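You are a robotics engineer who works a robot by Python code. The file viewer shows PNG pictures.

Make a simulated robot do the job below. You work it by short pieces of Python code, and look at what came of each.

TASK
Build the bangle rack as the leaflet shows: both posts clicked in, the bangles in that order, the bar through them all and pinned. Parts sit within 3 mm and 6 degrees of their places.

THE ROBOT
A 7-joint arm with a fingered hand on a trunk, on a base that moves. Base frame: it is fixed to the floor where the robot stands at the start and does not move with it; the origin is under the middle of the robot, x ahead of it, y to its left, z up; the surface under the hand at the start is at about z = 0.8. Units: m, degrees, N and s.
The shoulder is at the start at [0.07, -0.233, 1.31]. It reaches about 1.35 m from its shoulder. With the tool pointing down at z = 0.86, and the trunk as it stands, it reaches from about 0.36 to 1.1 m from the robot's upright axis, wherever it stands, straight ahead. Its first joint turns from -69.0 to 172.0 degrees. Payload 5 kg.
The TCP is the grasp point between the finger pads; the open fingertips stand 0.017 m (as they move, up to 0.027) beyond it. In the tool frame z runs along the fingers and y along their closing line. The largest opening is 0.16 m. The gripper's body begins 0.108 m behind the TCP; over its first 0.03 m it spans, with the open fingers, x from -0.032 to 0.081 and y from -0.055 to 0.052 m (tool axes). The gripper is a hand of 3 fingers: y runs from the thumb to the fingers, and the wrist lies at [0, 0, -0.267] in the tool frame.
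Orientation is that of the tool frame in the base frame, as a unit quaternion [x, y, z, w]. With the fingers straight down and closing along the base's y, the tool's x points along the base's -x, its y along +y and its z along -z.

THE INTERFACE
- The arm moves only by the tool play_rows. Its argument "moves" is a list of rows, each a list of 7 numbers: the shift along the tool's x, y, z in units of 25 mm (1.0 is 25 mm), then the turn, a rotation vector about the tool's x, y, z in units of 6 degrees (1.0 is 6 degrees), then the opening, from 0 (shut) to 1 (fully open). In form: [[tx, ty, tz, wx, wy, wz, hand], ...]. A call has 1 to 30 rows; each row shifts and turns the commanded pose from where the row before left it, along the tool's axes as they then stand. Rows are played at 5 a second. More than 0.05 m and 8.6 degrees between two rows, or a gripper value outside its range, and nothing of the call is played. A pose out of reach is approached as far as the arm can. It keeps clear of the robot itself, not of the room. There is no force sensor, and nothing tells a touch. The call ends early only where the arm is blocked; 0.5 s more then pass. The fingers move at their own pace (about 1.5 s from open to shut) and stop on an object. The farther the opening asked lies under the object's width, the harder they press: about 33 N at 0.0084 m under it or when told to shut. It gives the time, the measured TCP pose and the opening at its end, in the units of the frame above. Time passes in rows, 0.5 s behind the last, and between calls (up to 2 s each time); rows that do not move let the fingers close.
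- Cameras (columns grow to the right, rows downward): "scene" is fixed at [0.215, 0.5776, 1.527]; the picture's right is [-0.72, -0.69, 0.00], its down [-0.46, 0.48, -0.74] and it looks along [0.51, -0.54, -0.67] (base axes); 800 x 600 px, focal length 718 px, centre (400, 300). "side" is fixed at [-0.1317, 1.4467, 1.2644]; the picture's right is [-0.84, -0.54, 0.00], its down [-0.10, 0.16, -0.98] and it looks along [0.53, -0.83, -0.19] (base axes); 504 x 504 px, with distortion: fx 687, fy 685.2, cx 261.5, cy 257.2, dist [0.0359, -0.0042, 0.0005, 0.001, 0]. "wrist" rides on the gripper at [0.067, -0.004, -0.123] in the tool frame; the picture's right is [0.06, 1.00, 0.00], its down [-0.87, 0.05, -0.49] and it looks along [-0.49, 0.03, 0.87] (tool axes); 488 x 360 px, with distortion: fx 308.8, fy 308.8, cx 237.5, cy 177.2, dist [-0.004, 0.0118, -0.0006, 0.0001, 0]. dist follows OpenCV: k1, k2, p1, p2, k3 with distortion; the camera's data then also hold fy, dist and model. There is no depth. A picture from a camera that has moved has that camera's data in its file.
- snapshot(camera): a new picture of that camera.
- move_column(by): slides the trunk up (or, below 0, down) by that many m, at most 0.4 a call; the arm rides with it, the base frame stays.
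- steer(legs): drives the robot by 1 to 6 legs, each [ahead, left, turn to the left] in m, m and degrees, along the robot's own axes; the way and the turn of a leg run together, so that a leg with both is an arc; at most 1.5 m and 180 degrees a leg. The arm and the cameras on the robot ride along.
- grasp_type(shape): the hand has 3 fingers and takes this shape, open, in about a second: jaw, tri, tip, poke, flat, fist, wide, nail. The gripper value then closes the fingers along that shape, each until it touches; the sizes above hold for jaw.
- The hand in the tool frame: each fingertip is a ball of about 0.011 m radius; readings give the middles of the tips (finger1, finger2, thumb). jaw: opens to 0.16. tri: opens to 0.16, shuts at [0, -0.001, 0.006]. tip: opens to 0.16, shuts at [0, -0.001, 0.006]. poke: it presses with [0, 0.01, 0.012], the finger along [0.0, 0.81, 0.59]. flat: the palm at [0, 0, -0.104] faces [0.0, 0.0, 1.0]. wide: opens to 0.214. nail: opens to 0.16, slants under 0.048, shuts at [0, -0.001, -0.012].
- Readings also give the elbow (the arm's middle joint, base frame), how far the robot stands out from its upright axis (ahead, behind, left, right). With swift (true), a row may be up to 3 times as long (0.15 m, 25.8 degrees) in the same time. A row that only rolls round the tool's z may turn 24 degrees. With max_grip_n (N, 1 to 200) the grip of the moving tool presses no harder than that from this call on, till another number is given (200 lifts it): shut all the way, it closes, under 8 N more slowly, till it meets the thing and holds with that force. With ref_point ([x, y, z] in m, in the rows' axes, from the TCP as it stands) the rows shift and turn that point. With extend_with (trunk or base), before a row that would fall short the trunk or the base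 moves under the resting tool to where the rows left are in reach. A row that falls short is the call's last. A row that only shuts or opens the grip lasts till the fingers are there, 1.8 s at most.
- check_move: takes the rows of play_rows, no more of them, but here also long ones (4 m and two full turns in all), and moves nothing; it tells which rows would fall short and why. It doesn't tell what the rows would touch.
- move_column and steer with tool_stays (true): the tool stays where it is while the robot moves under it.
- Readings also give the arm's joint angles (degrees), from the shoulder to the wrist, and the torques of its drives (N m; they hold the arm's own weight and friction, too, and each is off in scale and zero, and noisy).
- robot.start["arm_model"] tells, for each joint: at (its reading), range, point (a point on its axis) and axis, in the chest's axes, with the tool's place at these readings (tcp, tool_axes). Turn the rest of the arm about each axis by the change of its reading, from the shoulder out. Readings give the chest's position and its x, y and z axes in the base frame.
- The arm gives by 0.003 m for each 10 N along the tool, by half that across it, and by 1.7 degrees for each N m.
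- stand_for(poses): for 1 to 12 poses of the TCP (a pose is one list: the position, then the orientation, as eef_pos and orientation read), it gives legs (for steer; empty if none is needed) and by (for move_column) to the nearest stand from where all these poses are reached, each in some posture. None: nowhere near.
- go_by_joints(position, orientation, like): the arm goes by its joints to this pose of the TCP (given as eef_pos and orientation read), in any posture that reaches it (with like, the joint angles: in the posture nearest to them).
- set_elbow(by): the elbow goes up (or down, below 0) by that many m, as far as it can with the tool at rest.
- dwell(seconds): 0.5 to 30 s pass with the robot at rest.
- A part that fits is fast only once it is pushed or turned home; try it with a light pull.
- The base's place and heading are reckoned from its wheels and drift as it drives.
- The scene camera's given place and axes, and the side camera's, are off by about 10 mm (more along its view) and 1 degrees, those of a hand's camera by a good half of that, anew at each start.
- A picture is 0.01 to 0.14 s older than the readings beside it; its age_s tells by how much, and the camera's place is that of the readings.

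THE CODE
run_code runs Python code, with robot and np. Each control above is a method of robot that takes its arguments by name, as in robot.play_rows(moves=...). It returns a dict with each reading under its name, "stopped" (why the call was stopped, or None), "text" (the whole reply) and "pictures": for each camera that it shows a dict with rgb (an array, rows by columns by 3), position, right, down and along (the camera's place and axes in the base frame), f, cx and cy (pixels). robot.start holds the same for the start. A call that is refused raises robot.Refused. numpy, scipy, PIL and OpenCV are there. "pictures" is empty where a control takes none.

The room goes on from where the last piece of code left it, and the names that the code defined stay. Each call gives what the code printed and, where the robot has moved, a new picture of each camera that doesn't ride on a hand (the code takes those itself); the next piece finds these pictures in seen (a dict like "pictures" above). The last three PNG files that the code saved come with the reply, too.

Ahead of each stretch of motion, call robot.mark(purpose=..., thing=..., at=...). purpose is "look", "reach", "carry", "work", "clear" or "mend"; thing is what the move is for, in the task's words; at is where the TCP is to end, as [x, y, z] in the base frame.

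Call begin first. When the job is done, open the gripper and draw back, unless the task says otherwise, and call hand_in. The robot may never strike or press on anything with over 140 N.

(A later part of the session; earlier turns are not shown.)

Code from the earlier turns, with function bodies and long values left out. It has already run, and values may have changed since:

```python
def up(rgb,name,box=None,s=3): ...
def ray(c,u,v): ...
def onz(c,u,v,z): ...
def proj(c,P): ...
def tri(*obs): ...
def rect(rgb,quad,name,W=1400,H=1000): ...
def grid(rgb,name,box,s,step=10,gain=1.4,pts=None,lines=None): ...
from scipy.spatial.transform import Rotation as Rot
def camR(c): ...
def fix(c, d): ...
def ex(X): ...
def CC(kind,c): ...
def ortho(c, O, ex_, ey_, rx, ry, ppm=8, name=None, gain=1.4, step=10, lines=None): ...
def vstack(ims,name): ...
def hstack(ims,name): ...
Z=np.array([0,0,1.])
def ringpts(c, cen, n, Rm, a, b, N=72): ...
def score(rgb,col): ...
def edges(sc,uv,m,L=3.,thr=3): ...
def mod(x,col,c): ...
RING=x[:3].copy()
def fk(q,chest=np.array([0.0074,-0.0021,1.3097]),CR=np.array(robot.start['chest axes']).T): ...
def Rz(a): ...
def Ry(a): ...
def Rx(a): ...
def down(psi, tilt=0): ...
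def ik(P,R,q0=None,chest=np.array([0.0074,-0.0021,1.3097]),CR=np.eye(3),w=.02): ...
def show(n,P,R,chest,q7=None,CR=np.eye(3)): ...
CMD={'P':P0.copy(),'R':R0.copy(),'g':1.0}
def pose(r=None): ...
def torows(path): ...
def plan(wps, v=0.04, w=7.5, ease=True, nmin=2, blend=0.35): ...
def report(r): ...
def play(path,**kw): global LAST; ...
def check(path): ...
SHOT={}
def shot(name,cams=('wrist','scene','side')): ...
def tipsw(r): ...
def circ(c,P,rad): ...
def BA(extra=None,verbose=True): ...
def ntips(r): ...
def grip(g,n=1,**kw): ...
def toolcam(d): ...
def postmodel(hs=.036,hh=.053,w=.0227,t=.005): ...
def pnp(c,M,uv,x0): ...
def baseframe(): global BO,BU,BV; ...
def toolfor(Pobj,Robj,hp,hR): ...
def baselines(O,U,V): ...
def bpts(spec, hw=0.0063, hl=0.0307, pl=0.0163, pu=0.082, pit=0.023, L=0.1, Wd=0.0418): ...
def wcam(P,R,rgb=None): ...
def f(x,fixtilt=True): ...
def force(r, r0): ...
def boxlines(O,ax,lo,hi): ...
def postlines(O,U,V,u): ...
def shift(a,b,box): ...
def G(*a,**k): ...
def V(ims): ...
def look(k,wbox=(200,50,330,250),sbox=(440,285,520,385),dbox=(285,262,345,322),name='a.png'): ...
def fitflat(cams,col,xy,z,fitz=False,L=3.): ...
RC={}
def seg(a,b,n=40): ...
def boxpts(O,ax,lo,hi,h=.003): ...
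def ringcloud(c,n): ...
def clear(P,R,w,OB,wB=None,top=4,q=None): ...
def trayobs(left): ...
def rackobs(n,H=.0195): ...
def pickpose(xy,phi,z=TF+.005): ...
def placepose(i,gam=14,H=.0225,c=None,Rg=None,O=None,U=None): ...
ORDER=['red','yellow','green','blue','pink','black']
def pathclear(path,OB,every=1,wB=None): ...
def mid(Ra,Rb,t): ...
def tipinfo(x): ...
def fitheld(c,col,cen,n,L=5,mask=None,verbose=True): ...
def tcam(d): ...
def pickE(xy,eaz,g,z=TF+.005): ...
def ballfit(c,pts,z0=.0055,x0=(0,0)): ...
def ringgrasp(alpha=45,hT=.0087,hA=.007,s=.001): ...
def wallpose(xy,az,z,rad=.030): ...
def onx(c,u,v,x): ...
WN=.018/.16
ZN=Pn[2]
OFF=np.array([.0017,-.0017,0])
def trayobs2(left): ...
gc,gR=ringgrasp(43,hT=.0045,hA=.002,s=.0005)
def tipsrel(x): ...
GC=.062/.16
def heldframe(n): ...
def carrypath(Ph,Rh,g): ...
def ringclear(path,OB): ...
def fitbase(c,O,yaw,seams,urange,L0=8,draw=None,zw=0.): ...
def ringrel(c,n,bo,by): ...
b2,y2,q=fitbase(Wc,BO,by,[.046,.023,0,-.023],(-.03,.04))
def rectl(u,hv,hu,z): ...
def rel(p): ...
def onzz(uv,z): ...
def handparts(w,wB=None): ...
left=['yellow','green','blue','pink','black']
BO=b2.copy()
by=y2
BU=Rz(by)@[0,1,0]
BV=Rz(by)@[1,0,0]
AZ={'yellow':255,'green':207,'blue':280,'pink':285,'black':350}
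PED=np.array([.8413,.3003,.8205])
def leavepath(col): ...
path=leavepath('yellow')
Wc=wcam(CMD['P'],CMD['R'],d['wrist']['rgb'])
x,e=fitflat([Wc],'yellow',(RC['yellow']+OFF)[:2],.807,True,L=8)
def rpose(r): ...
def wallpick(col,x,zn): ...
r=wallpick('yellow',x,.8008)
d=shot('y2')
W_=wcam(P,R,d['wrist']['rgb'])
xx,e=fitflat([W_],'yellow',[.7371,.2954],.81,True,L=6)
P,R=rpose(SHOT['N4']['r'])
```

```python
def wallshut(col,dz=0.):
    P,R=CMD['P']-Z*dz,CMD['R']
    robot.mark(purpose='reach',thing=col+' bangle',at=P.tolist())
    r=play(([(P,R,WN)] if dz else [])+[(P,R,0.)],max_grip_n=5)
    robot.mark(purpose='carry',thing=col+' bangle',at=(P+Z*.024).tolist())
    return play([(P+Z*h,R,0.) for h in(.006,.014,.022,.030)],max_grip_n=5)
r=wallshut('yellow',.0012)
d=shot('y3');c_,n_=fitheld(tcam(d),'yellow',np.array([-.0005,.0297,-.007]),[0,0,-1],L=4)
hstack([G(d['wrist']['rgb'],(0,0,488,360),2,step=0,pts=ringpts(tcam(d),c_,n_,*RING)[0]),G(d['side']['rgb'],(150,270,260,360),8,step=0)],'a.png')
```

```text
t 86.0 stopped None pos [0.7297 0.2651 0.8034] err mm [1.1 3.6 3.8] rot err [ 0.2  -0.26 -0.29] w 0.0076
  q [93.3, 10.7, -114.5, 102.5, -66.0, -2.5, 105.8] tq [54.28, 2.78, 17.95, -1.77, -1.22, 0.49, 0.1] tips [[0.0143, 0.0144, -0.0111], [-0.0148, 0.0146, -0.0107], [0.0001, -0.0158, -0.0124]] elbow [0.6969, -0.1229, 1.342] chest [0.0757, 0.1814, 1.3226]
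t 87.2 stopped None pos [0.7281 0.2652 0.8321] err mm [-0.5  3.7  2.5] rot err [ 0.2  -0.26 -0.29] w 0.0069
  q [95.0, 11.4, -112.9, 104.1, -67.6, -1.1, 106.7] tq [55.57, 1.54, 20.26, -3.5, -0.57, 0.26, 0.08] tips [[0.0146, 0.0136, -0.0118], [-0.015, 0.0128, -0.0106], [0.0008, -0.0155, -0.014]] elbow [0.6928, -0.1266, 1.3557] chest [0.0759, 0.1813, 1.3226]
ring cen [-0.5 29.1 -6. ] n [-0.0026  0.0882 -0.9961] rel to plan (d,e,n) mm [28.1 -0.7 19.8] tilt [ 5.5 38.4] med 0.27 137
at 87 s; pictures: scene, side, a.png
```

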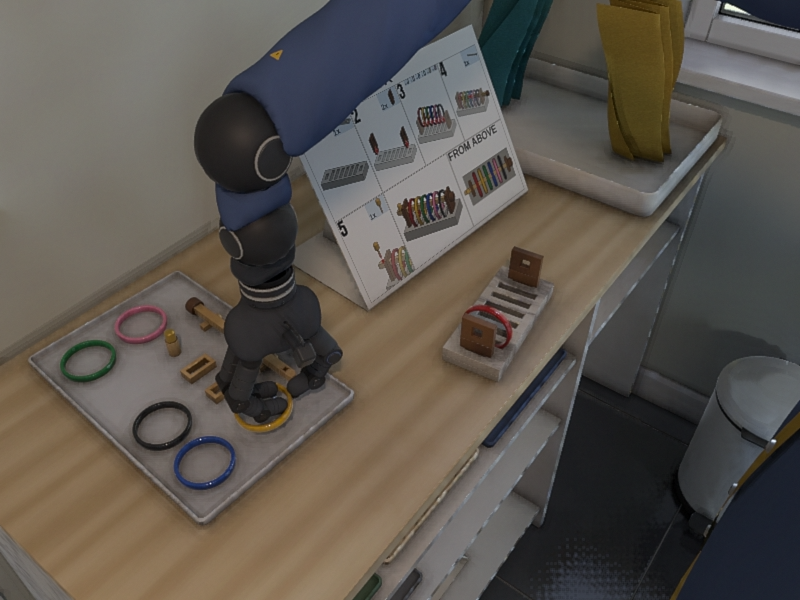

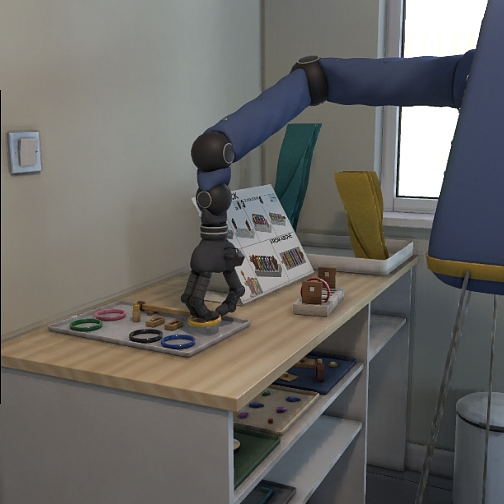

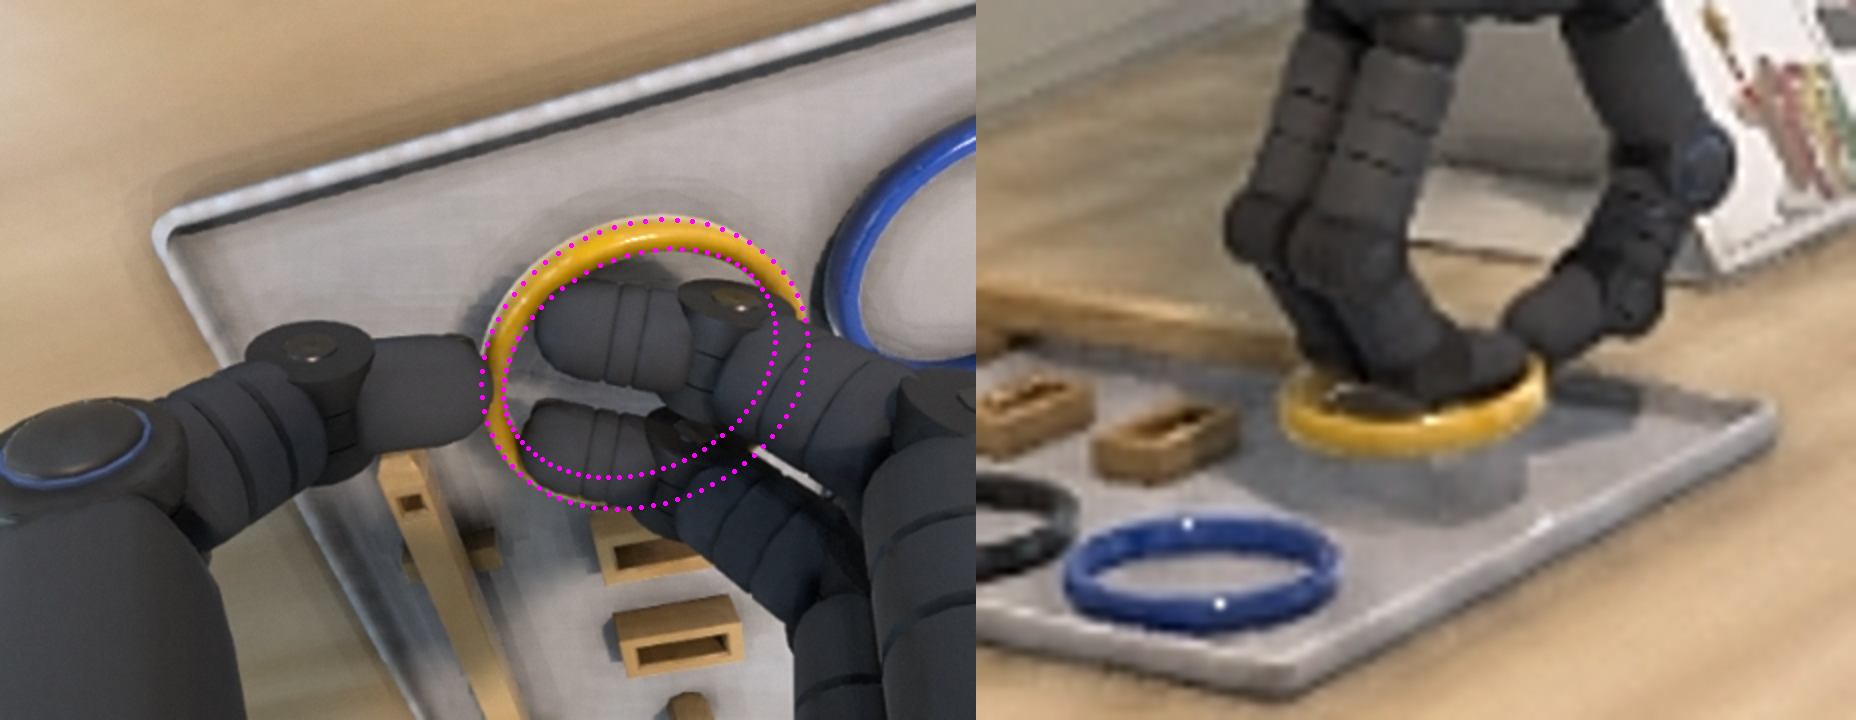

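```python
def topedpath(c_,psi=45,zc=.836):
    Rp=down(psi);Pp=np.r_[PED[:2]-(Rp@[c_[0],c_[1],0])[:2],ZN+.0157]
    P0,R0=CMD['P'],CMD['R']
    a=P0*.85+Pp*.15;a[2]=zc;b=P0*.1+Pp*.9;b[2]=zc
    return plan([(a,mid(R0,Rp,.12),0.),(b,mid(R0,Rp,.95),0.),(Pp+Z*.008,Rp,0.),(Pp,Rp,0.)],v=.025,w=7.5)
def regrippath():
    P0,R0=CMD['P'],CMD['R'];Pg,Rg=pickpose(PED,138,.8195)
    return plan([(P0+Z*.024,R0,WN),(P0*.5+Pg*.5+Z*.042,mid(R0,Rg,.4),.06/.16),(Pg+Z*.03,mid(R0,Rg,.9),.08/.16),(Pg+Z*.022,Rg,.08/.16)],v=.015,w=7.5)
path=topedpath(c_);check(path);hc,hF=c_,heldframe(n_)
OB=trayobs2(left[1:]);pathclear(path,OB);ringclear(path[:-3],OB)
save=dict(CMD);CMD.update(P=path[-1][0],R=path[-1][1],g=WN);p2=regrippath();CMD.update(save)
OB['ring']=ringcloud(np.r_[PED[:2],.8195],Z);print(len(p2));pathclear(p2,OB)
for p,R,g in p2: print(p.round(4),round(g*.16,3),clear(p,R,g*.16,OB,top=2))
Pg,Rg=pickpose(PED,138,.8195);print(clear(Pg,Rg,.077,OB,top=6))
```

```text
11 every row is in reach
fingertips at the last pose, as now bent (base frame): [[0.84, 0.282, 0.829], [0.862, 0.302, 0.828], [0.872, 0.271, 0.831]]
[(3.9, 'hold', '2tip', 10), (8.8, 'bar', 'Tdip', 10), (30.0, 'pin', 'Tdip', 10), (33.8, 'black', '2dip', 10), (45.1, 'rim', '1tip', 0), (50.6, 'blue', '1dip', 0)]
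ring clearance (np.float64(21.0), 3)
10
[(5.9, 'ring', 'Ttip', 0), (7.0, 'hold', '2tip', 0), (10.4, 'bar', 'Tdip', 0), (22.9, 'black', '1nail', 9), (31.7, 'pin', 'Tnail', 9), (45.4, 'blue', '1tip', 9)]
[0.8616 0.2794 0.8198] 0.018 [(5.9, 'ring', 'Ttip'), (7.0, 'hold', '2tip')]
[0.8615 0.2794 0.8294] 0.018 [(12.1, 'ring', 'Ttip'), (16.6, 'hold', '2tip')]
[0.8601 0.281  0.8418] 0.023 [(19.7, 'ring', 'Ttip'), (26.4, 'hold', '1tip')]
[0.8566 0.2848 0.8525] 0.04 [(20.0, 'ring', '1tip'), (25.3, 'hold', '1tip')]
[0.853  0.2889 0.8616] 0.056 [(14.6, 'ring', '1nail'), (24.1, 'hold', '1nail')]
[0.8497 0.2926 0.8645] 0.065 [(16.5, 'ring', '1nail'), (26.3, 'hold', '1nail')]
[0.8467 0.2959 0.8633] 0.071 [(18.0, 'ring', '1nail'), (27.0, 'hold', '1nail')]
[0.8439 0.2991 0.8616] 0.077 [(21.4, 'ring', '1tip'), (27.1, 'hold', 'Tnail')]
[0.8425 0.3006 0.8581] 0.08 [(19.2, 'ring', 'Ttip'), (23.2, 'hold', 'Tnail')]
[0.8424 0.3006 0.8537] 0.08 [(15.7, 'ring', 'Ttip'), (19.4, 'hold', 'Tnail')]
[(3.1, 'hold', 'Ttip'), (3.5, 'bar', 'Tdip'), (3.6, 'ring', 'Ttip'), (7.7, 'black', '1nail'), (31.7, 'blue', '1dip'), (31.8, 'pin', 'Tnail')]
at 87 s; pictures: scene, side
```

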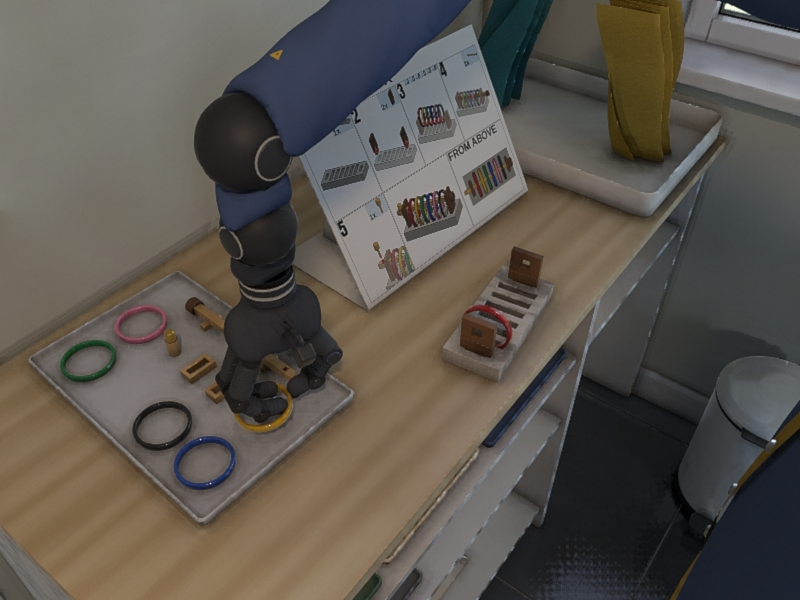

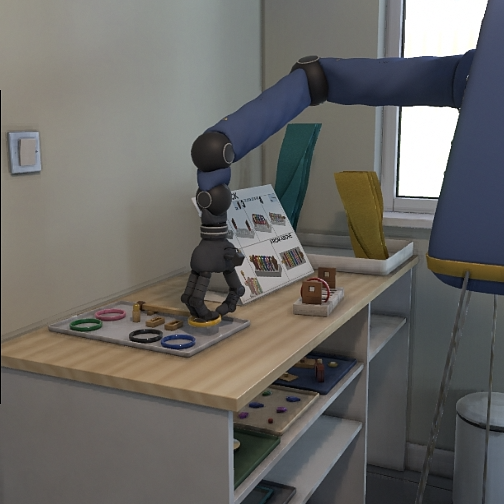

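```python
def toped(col,path,tag):
    robot.mark(purpose='carry',thing=col+' bangle',at=path[-1][0].tolist())
    r=play(path,max_grip_n=5)
    assert not r['stopped'] and r['gripper_width']>.003
    grip(WN,max_grip_n=30)
    p2=regrippath();robot.mark(purpose='reach',thing=col+' bangle',at=p2[-1][0].tolist())
    play(p2,max_grip_n=30)
    d=shot(tag);Wc=wcam(CMD['P'],CMD['R'],d['wrist']['rgb'])
    x,e=fitflat([Wc],col,PED[:2],.8205,True,L=8);print('ring on holders',x.round(4),round(e,2))
    hstack([G(d['wrist']['rgb'],(0,0,488,360),2,step=0,pts=ringpts(Wc,x,Z,*RING)[0]),G(d['side']['rgb'],(110,265,220,355),8,step=0)],'a.png')
    return x
x=toped('yellow',path,'y4')
```

```text
t 89.9 stopped None pos [0.8617 0.2834 0.8174] err mm [0.1 4.  2.4] rot err [-0.08 -0.41  0.03] w 0.0071
  q [98.8, 4.4, -121.9, 84.6, -59.6, 10.8, 35.8] tq [60.38, 4.21, 20.25, -5.92, -0.35, 0.11, -0.02] tips [[0.0156, 0.013, -0.012], [-0.015, 0.0128, -0.0106], [0.0007, -0.0154, -0.0127]] elbow [0.6964, -0.0591, 1.384] chest [0.0765, 0.1828, 1.3169]
t 91.0 stopped None pos [0.8618 0.2837 0.8175] err mm [0.2 4.3 2.5] rot err [-0.04 -0.51 -0.08] w 0.0157
  q [98.8, 4.4, -121.9, 84.7, -59.6, 10.8, 35.9] tq [61.24, 5.35, 19.15, -6.04, -0.82, 0.25, -0.3] tips [[0.0148, 0.0187, -0.0108], [-0.0148, 0.0196, -0.0116], [-0.0006, -0.0206, -0.0134]] elbow [0.6964, -0.0591, 1.384] chest [0.0765, 0.183, 1.3168]
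t 93.6 stopped None pos [0.842  0.3034 0.8544] err mm [-0.4  2.8  0.7] rot err [-0.15 -0.21 -0.15] w 0.0801
  q [92.3, 25.5, -119.1, 111.4, -23.1, -30.5, 30.4] tq [54.53, 1.79, 20.71, -0.01, 1.71, -0.06, -0.02] tips [[0.0151, 0.0504, 0.0063], [-0.0149, 0.0509, 0.0055], [0.0003, -0.0517, 0.0044]] elbow [0.658, -0.262, 1.323] chest [0.0751, 0.1812, 1.3186]
ring on holders [0.8408 0.3008 0.8207] 0.36
at 94 s; pictures: scene, side, a.png
```

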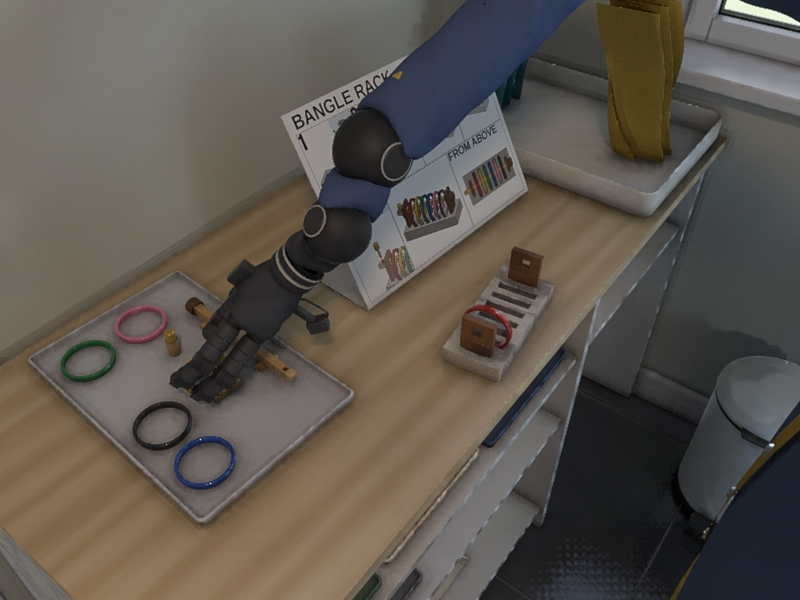

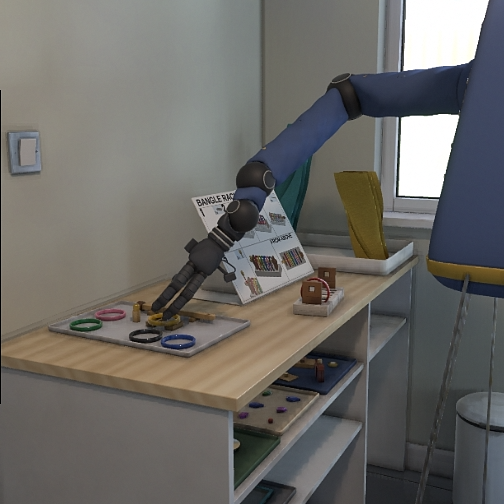

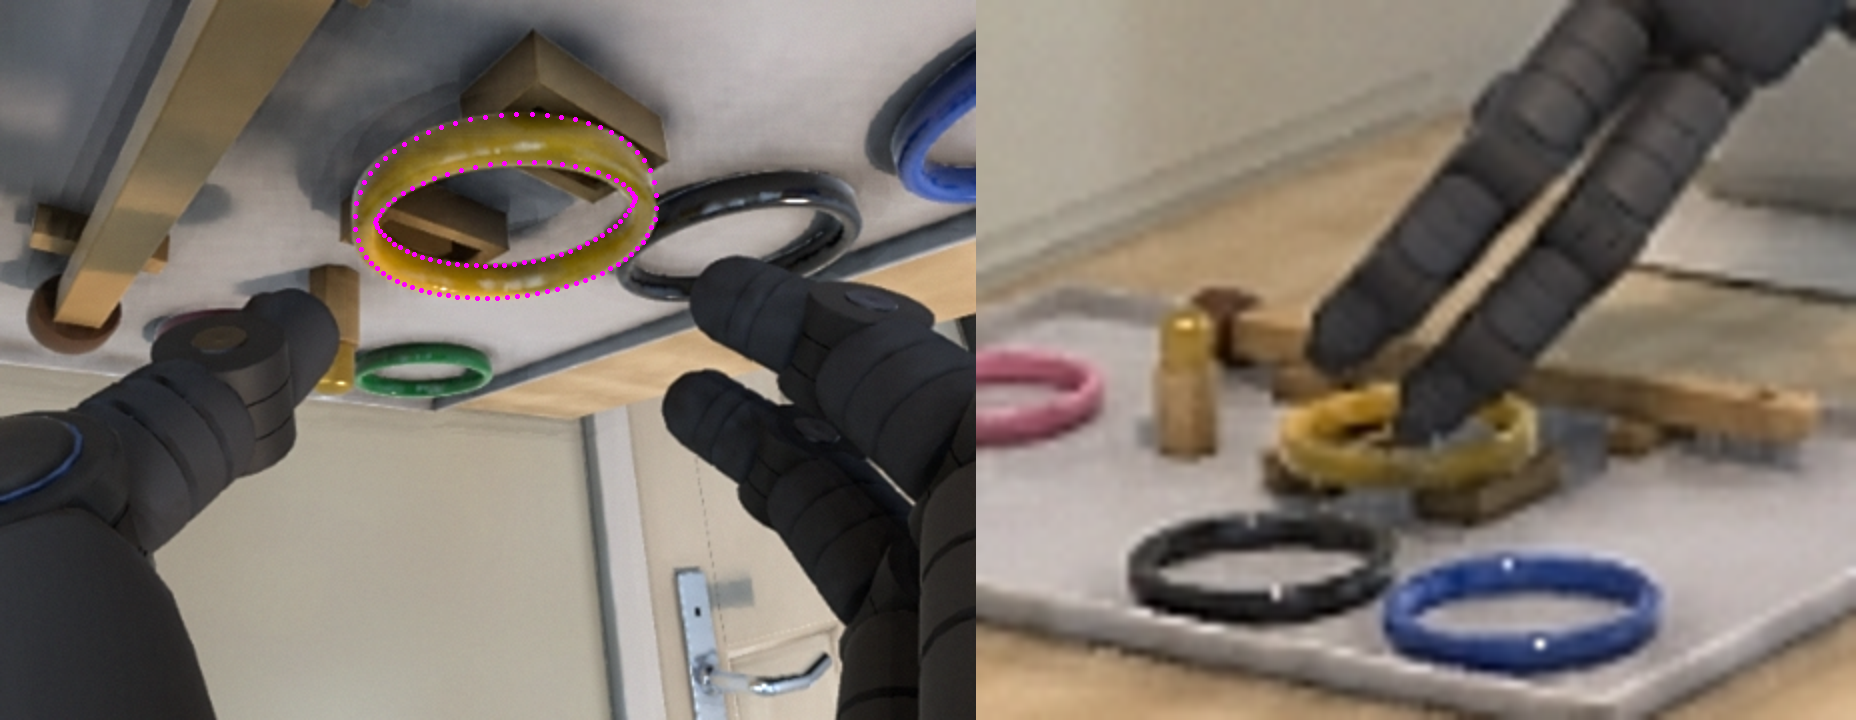

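```python
Pg,Rg=pickpose(PED,138,.8195)
for k,col,c0 in(('N10','red',gc+Rg.T@[0,0,-.023]),('N11','red',gc),('N12','red',gc),('N13','red',gc),('N14','red',gc),('y4','yellow',gc+Rg.T@[0,0,-.021])):
    print(k,SHOT[k]['r']['eef_pos'],SHOT[k]['r']['gripper_width'],end=' ');fitheld(tcam(SHOT[k]),col,c0,gR[:,2])
```

```text
N10 [0.8406, 0.2966, 0.8565] 0.0797 ring cen [25.  -2.1 24.3] n [-0.7031  0.1372 -0.6977] rel to plan (d,e,n) mm [  1.    0.6 -22.6] tilt [ 1.9 -2.4] med 0.39 237
N11 [0.8398, 0.3021, 0.8331] 0.0762 ring cen [ 8.5 -2.2  7.4] n [-0.6785  0.0957 -0.7283] rel to plan (d,e,n) mm [-1.5  0.3  0.9] tilt [-0.2  0.1] med 0.42 224
N12 [0.8409, 0.3005, 0.8321] 0.068 ring cen [8.8 1.  5.5] n [-0.6824  0.1009 -0.724 ] rel to plan (d,e,n) mm [1.7 1.4 2.3] tilt [ 0.  -0.3] med 0.35 218
N13 [0.8413, 0.2989, 0.8548] 0.068 ring cen [8.9 1.1 5.1] n [-0.6833  0.1049 -0.7226] rel to plan (d,e,n) mm [1.8 1.8 2.5] tilt [ 0.3 -0.4] med 0.41 220
N14 [0.6164, -0.006, 0.8662] 0.068 ring cen [9.6 0.8 4.2] n [-0.6843  0.0998 -0.7224] rel to plan (d,e,n) mm [1.6 2.9 2.8] tilt [-0.  -0.4] med 0.32 222
y4 [0.842, 0.3034, 0.8544] 0.0801 ring cen [23.4 -2.1 23. ] n [-0.6813  0.1017 -0.7249] rel to plan (d,e,n) mm [  0.7   0.3 -20.6] tilt [ 0.1 -0.2] med 0.47 240
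at 94 s; pictures: none, as the robot has not moved
```

```python
def rimpick(col,x,tag,nz=.0009):
    Pg,Rg=pickpose(x,138,x[2]-nz-.0005)
    robot.mark(purpose='reach',thing=col+' bangle',at=Pg.tolist())
    r=play(plan([(Pg+Z*.012,Rg,.0785/.16),(Pg,Rg,.077/.16)],v=.008),max_grip_n=30)
    d=shot(tag+'a',('wrist',));c,n=fitheld(tcam(d),col,gc,gR[:,2])
    e=(c-gc)@gR-[-.0003,.0003,nz];print('off',(e*1e3).round(1))
    assert np.abs(e).max()<.004
    P1=CMD['P']+Rg@gR@e
    r=play([(P1,Rg,GC)]*5,max_grip_n=6)
    robot.mark(purpose='carry',thing=col+' bangle',at=(P1+Z*.022).tolist())
    r=play([(P1+Z*h,Rg,GC) for h in(.004,.012,.022)],max_grip_n=6)
    d=shot(tag+'b');c,n=fitheld(tcam(d),col,gc,gR[:,2])
    hstack([G(d['wrist']['rgb'],(0,0,488,360),2,step=0,pts=ringpts(tcam(d),c,n,*RING)[0]),G(d['side']['rgb'],(110,265,220,355),8,step=0)],'a.png')
    return c,n
c,n=rimpick('yellow',x,'y5')
```

```text
t 94.9 stopped None pos [0.8412 0.3059 0.8327] err mm [-0.7  4.8  1.2] rot err [-0.07 -0.23  0.02] w 0.0775
  q [90.3, 25.2, -119.5, 110.2, -21.4, -31.1, 28.5] tq [53.54, 2.31, 21.06, 1.28, 1.8, -0.23, 0.06] tips [[0.0148, 0.0496, 0.0056], [-0.0144, 0.0484, 0.006], [0.0005, -0.051, 0.0052]] elbow [0.6577, -0.2588, 1.3034] chest [0.0751, 0.1812, 1.3186]
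ring cen [ 8.3 -1.6  7.6] n [-0.6754  0.0967 -0.7311] rel to plan (d,e,n) mm [-0.9 -0.1  0.9] tilt [-0.1  0.3] med 0.44 228
off [-0.6 -0.4  0. ]
t 96.4 stopped None pos [0.8414 0.3057 0.8324] err mm [-1.3  4.7  0.9] rot err [-0.06 -0.11 -0.06] w 0.0683
  q [90.3, 25.3, -119.5, 110.1, -21.4, -31.0, 28.4] tq [53.0, 1.3, 21.63, 0.58, 1.86, -0.14, -0.1] tips [[0.0146, 0.0447, 0.0035], [-0.0155, 0.04, 0.0032], [0.0003, -0.0442, 0.0021]] elbow [0.6577, -0.2588, 1.3034] chest [0.0751, 0.1812, 1.3186]
t 97.4 stopped None pos [0.8428 0.3045 0.8549] err mm [0.1 3.5 1.4] rot err [-0.06 -0.11 -0.06] w 0.0683
  q [92.3, 25.5, -118.8, 111.4, -23.4, -30.4, 30.6] tq [53.61, 2.57, 21.85, 0.26, 1.64, -0.26, -0.04] tips [[0.0146, 0.0447, 0.0035], [-0.0155, 0.04, 0.0032], [0.0003, -0.0442, 0.0021]] elbow [0.6619, -0.26, 1.3206] chest [0.0762, 0.1798, 1.3161]
ring cen [8.7 1.5 6.3] n [-0.6847  0.1047 -0.7212] rel to plan (d,e,n) mm [2.2 0.7 1.9] tilt [ 0.2 -0.5] med 0.43 220
at 97 s; pictures: scene, side, a.png
```

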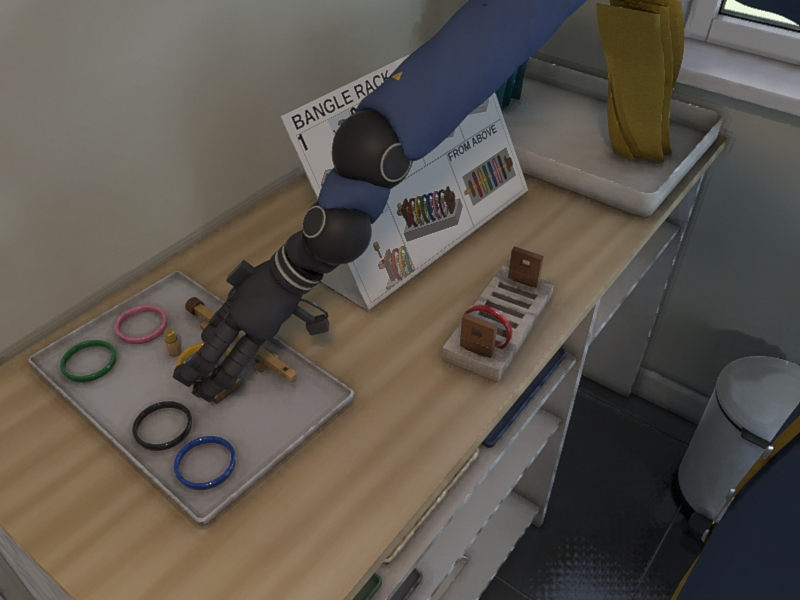

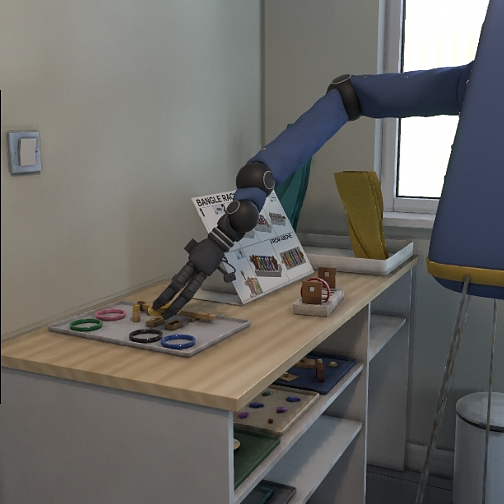

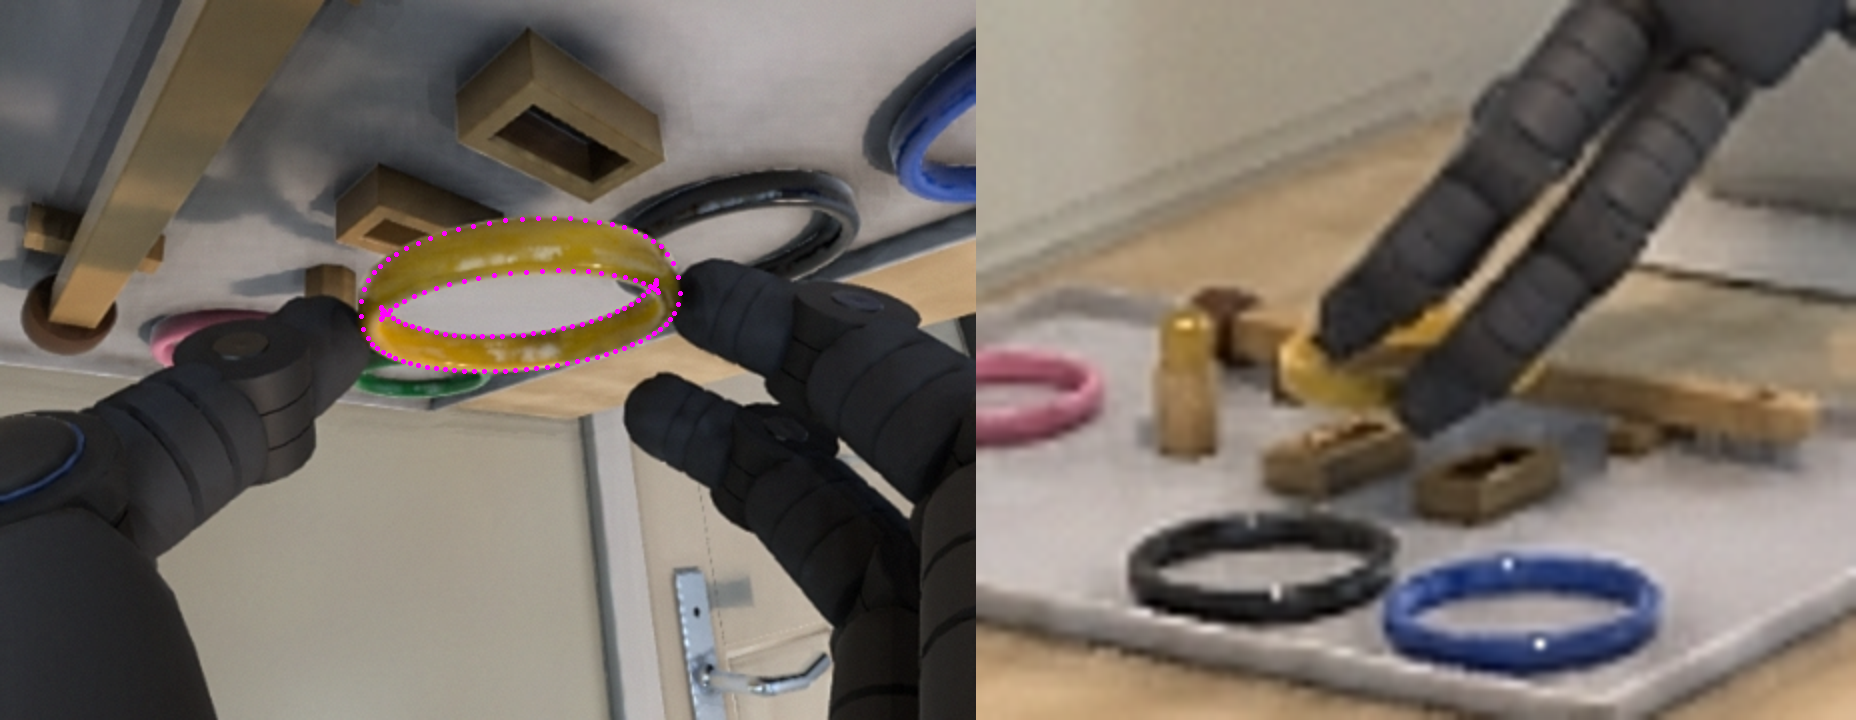

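```python
def carrypath(Ph,Rh,g):
    R0_=CMD['R'];p0=CMD['P']
    return plan([(p0+[-.01,-.015,.05],mid(R0_,Rh,.08),g),((p0+Ph)/2*[1,1,0]+[0,0,.96],mid(R0_,Rh,.55),g),(Ph+[.003,.003,.07],mid(R0_,Rh,.96),g),(Ph+Z*.035,Rh,g),(Ph,Rh,g)],w=7.5)
def aim(): return BO-BV*.0007-BU*.0012
def torack(i,c,n,tag,go=True):
    global hc,hF
    col=ORDER[i];hc,hF=c,heldframe(n)
    Ph,Rh=placepose(i,15.5,.046,hc,hF,aim(),BU);path=carrypath(Ph,Rh,GC)
    OB={**rackobs(i,.022),**trayobs2(ORDER[i+1:])};pathclear(path,OB);ringclear(path[:-1],OB)
    if not go: check(path);return
    robot.mark(purpose='carry',thing=col+' bangle',at=Ph.tolist())
    r=play(path,max_grip_n=6);assert not r['stopped']
    return sight(i,c,n,tag)
def sight(i,c,n,tag):
    d=shot(tag);Wc=wcam(CMD['P'],CMD['R'],d['wrist']['rgb'])
    c,n=fitheld(tcam(d),ORDER[i],c,n)
    ui=(2.5-i)*.023
    b,y,q=fitbase(Wc,BO,by,[u for u in(.046,.023,0,-.023,-.046,-.069) if ui-.105<u<ui-.012],(max(ui-.095,-.095),ui-.02))
    ringrel(c,n,b,y);print('slot u',ui*1e3)
    hstack([G(d['wrist']['rgb'],(0,0,488,360),2,step=0,pts=q),G(d['scene']['rgb'],(420,230,580,390),4.5,step=0)],'a.png')
    return c,n,b,y
torack(1,c,n,'y6',False)
```

```text
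[(12.3, 'r0', 'Tnail', 20), (19.7, 'base', 'Tnail', 20), (28.1, 'hold', 'Tnail', 0), (34.4, 'postP', 'Tnail', 14), (35.3, 'bar', 'Tdip', 0), (35.4, 'postN', '2prox', 20)]
ring clearance (np.float64(13.6), 18)
21 every row is in reach
fingertips at the last pose, as now bent (base frame): [[0.664, -0.011, 0.884], [0.665, -0.032, 0.861], [0.58, -0.034, 0.86]]
at 97 s; pictures: scene, side
```

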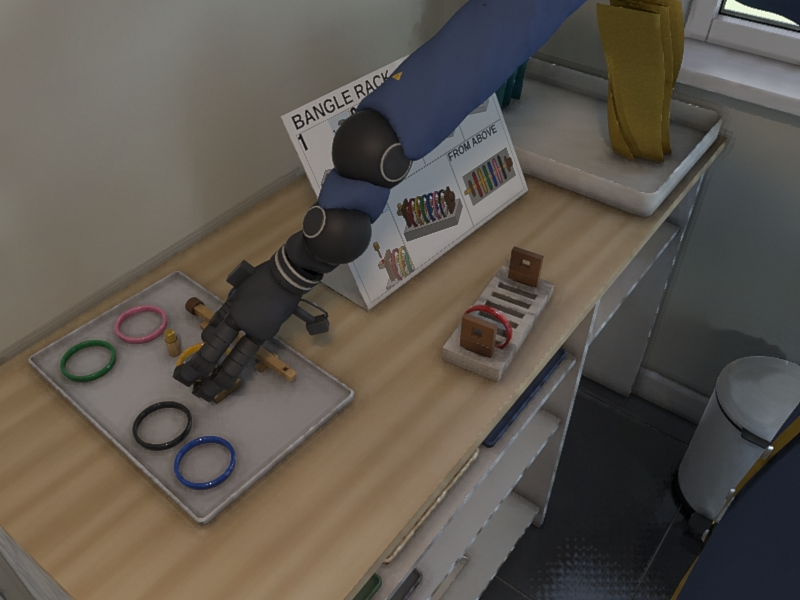

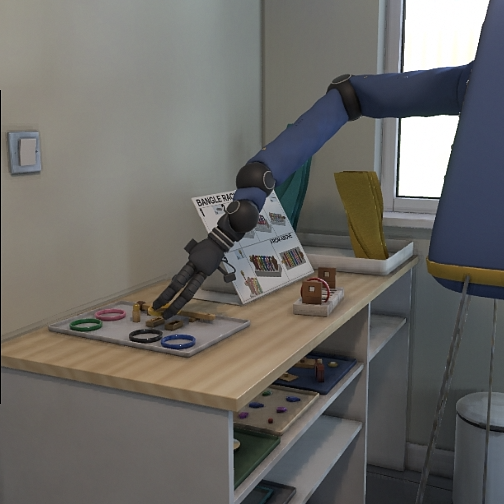

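```python
c,n,b,y=torack(1,c,n,'y6')
```

```text
[(12.3, 'r0', 'Tnail', 20), (19.7, 'base', 'Tnail', 20), (28.1, 'hold', 'Tnail', 0), (34.4, 'postP', 'Tnail', 14), (35.3, 'bar', 'Tdip', 0), (35.4, 'postN', '2prox', 20)]
ring clearance (np.float64(13.6), 18)
t 102.0 stopped None pos [ 0.6225 -0.0295  0.8682] err mm [-2.6  3.9  0.9] rot err [ 0.09 -0.2   0.24] w 0.0683
  q [86.8, 72.6, -112.9, 123.8, -32.9, 17.5, 127.2] tq [31.7, 5.01, 20.06, 3.21, 1.65, 1.13, -0.16] tips [[0.0146, 0.0447, 0.0035], [-0.0155, 0.04, 0.0032], [0.0003, -0.0442, 0.0021]] elbow [0.3364, -0.5748, 1.2845] chest [0.073, 0.1769, 1.3097]
ring cen [9.6 0.9 4.8] n [-0.6876  0.0989 -0.7193] rel to plan (d,e,n) mm [1.7 2.5 2.3] tilt [-0.1 -0.7] med 0.29 219
base [ 0.6353 -0.054   0.8251] yaw 13.86 med 0.17 90 47
ring centre (v,u,z) mm [-3.6 32.4 46.1] yaw -0.1 lean -0.2
slot u 34.5
at 102 s; pictures: scene, side, a.png
```

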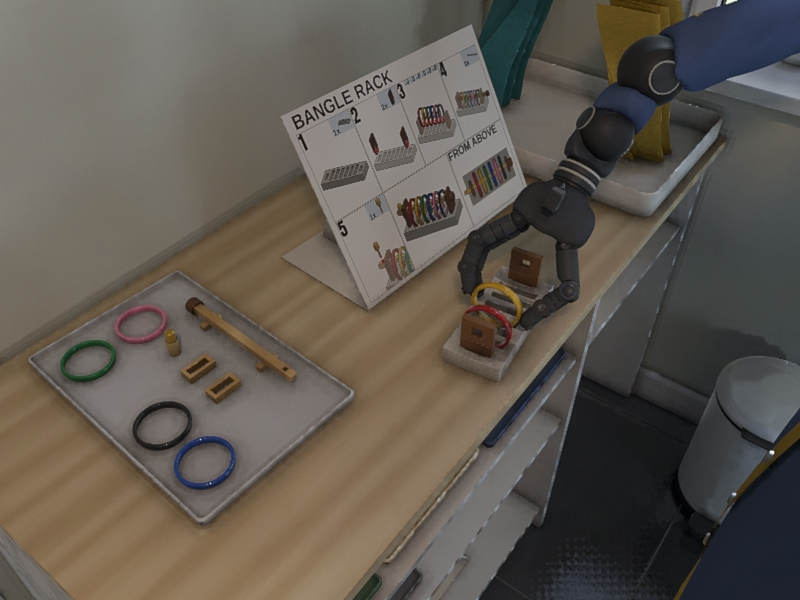

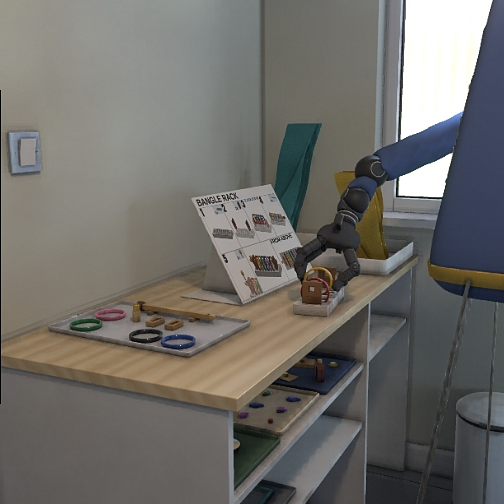

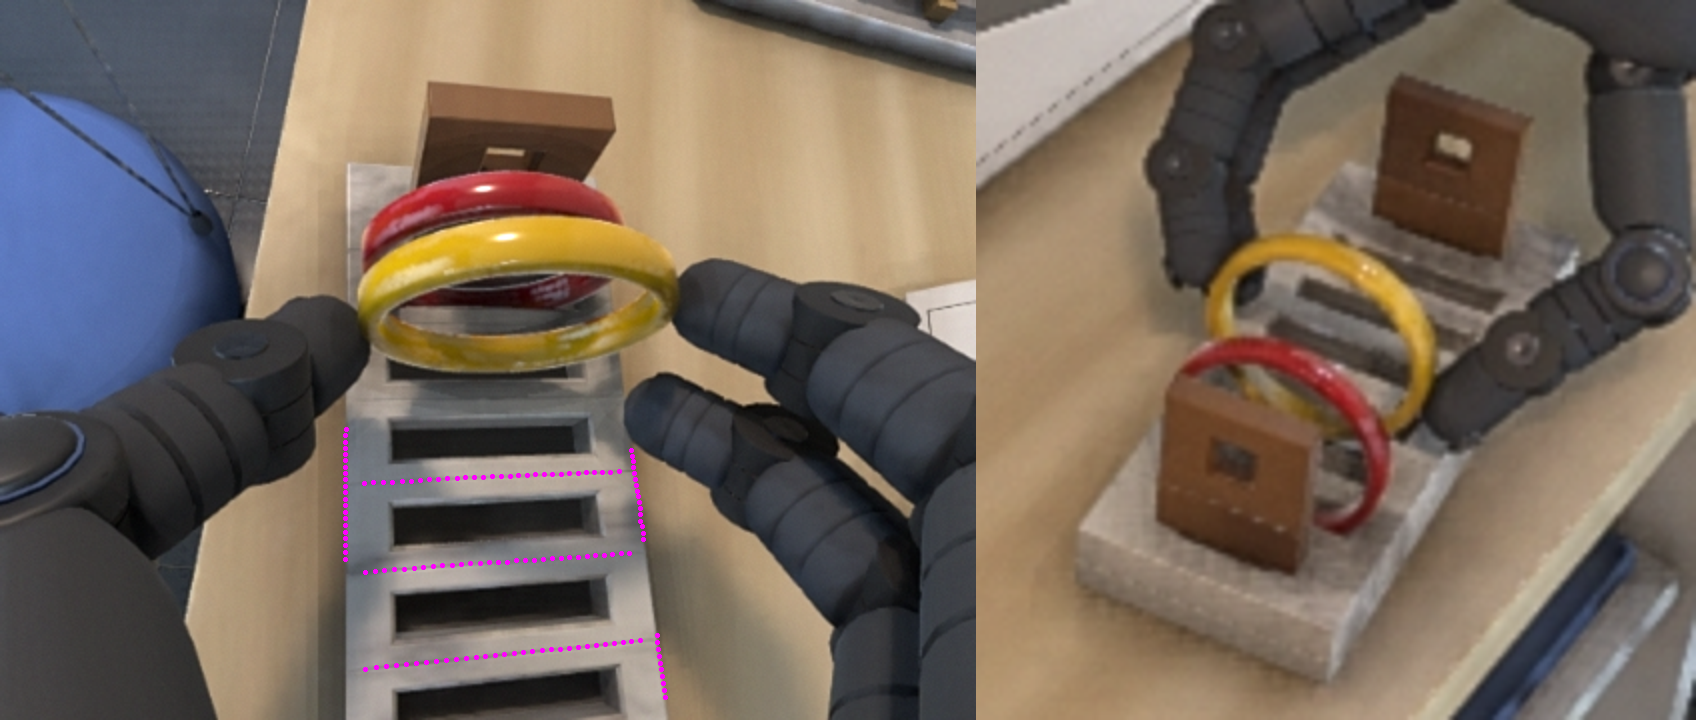

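```python
def lower(i,c,n,b,y,tag,dv=-.0016,du=-.0012,H=.0243):
    global hc,hF
    hc,hF=c,heldframe(n);U=Rz(y)@[0,1,0];Vv=Rz(y)@[1,0,0]
    Pl,Rl=placepose(i,15.5,H,hc,hF,b+Vv*dv+U*du,U)
    print('move mm',((Pl-CMD['P'])@Rz(y)*1e3).round(1))
    robot.mark(purpose='carry',thing=ORDER[i]+' bangle',at=Pl.tolist())
    r=play(plan([(Pl+Z*.014,Rl,GC),(Pl,Rl,GC)],v=.008),max_grip_n=6)
    return sight(i,c,n,tag)
c,n,b,y=lower(1,c,n,b,y,'y7')
```

```text
move mm [  2.    0.9 -21.7]
t 103.3 stopped None pos [ 0.6254 -0.029   0.847 ] err mm [-1.5  3.   1.4] rot err [-0.02 -0.38  0.17] w 0.0683
  q [84.8, 71.5, -113.1, 122.4, -31.7, 16.6, 125.8] tq [32.02, 7.33, 19.9, 3.6, 1.67, 0.82, -0.13] tips [[0.0146, 0.0447, 0.0035], [-0.0155, 0.04, 0.0032], [0.0003, -0.0442, 0.0021]] elbow [0.3478, -0.5709, 1.2731] chest [0.0731, 0.177, 1.3097]
ring cen [10.  1.  5.] n [-0.7234  0.0949 -0.6839] rel to plan (d,e,n) mm [1.9 2.6 1.8] tilt [-0.7 -3.5] med 0.48 198
base [ 0.6338 -0.0535  0.824 ] yaw 13.96 med 0.04 88 14
ring centre (v,u,z) mm [-0.1 32.9 25.7] yaw 0.1 lean -2.9
slot u 34.5
at 103 s; pictures: scene, side, a.png
```

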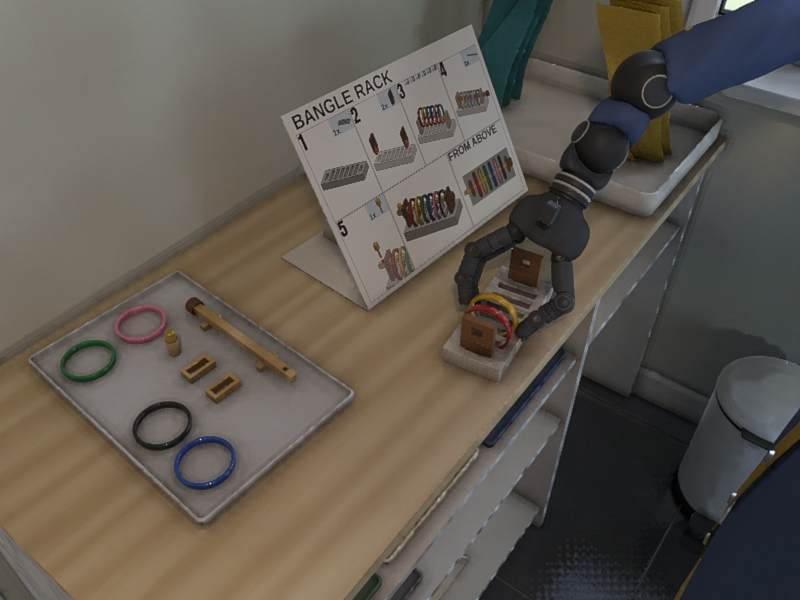

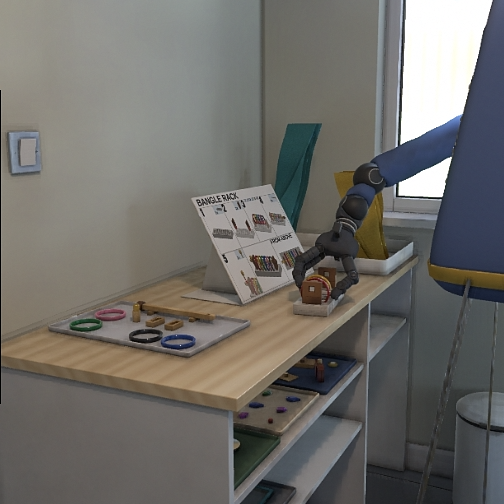

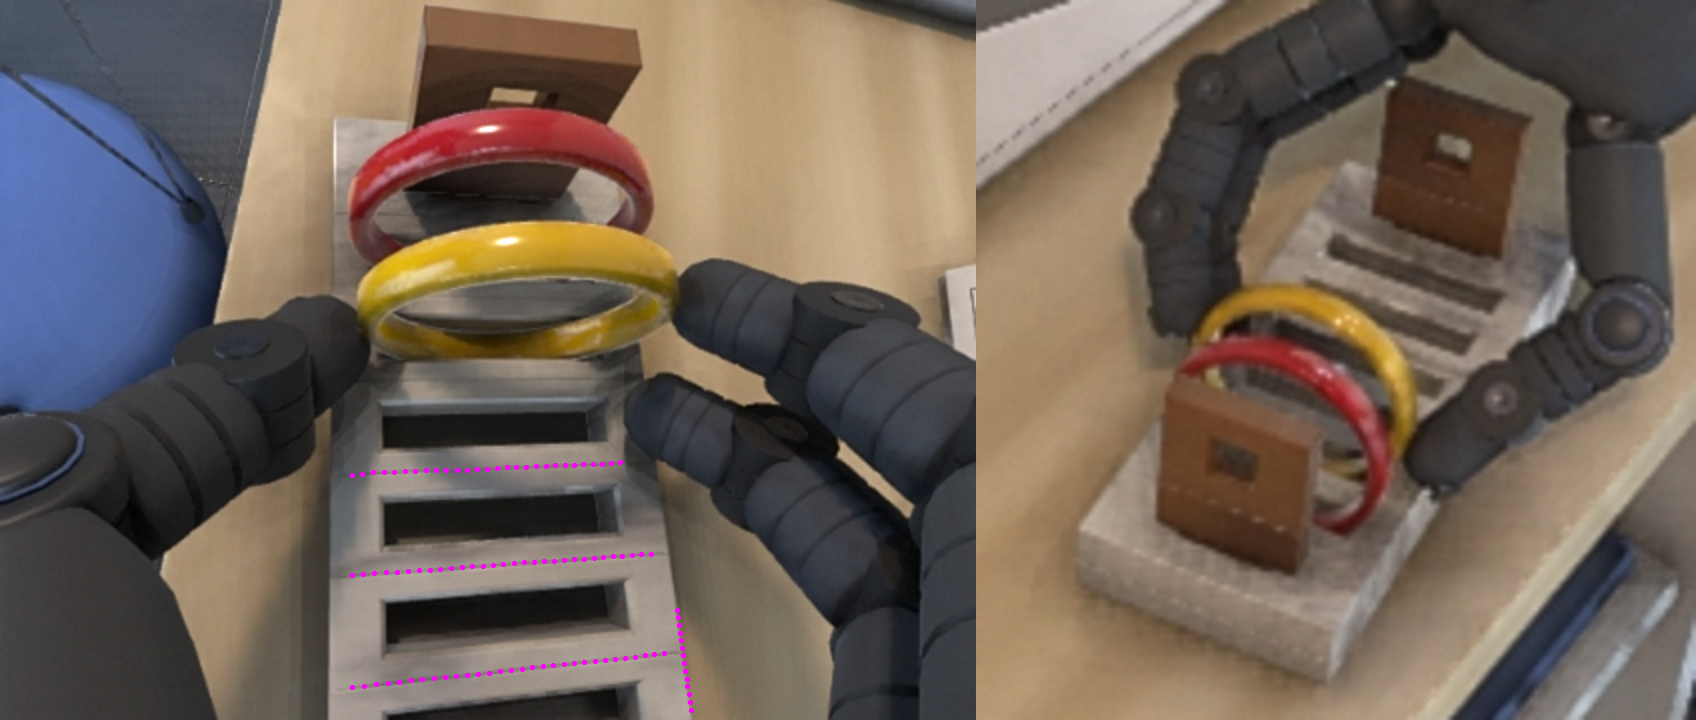

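```python
def release(i,c,n,tag):
    robot.mark(purpose='clear',thing=ORDER[i]+' bangle',at=(CMD['P']+Z*.07).tolist())
    grip(.082/.16,max_grip_n=30)
    return sight(i,c,n,tag)
c,n,b,y=release(1,c,n,'y8')
d=SHOT['y8'];cr,nr=fitheld(tcam(d),'red',CMD['R'].T@(b+BU*.0565-BV*.002+Z*.024-CMD['P']),CMD['R'].T@-BU);ringrel(cr,nr,b,y)
```

```text
t 104.7 stopped None pos [ 0.6253 -0.0291  0.8471] err mm [-1.6  2.9  1.5] rot err [-0.02 -0.32  0.03] w 0.0813
  q [84.9, 71.5, -113.1, 122.4, -31.7, 16.6, 125.8] tq [30.48, 5.51, 19.8, 5.55, 1.47, 1.22, -0.22] tips [[0.0148, 0.0507, 0.0059], [-0.0146, 0.051, 0.0064], [-0.0002, -0.0529, 0.0054]] elbow [0.3478, -0.5709, 1.2731] chest [0.0731, 0.177, 1.3097]
ring cen [10.  -0.9  6. ] n [-0.7058  0.0989 -0.7015] rel to plan (d,e,n) mm [-0.   2.1  1. ] tilt [-0.3 -2.1] med 0.47 197
base [ 0.6339 -0.0534  0.824 ] yaw 13.98 med 0.03 88 22
ring centre (v,u,z) mm [-1.9 33.7 24.7] yaw 0.1 lean -1.4
slot u 34.5
ring cen [25.8 -3.7 21.1] n [-0.7145  0.1101 -0.6909] rel to plan (d,e,n) mm [ -0.4   3.5 -21. ] tilt [ 0.3 -3. ] med 0.45 154
ring centre (v,u,z) mm [-2.6 55.7 25.6] yaw 0.9 lean -2.1
at 105 s; pictures: scene, side, a.png
```

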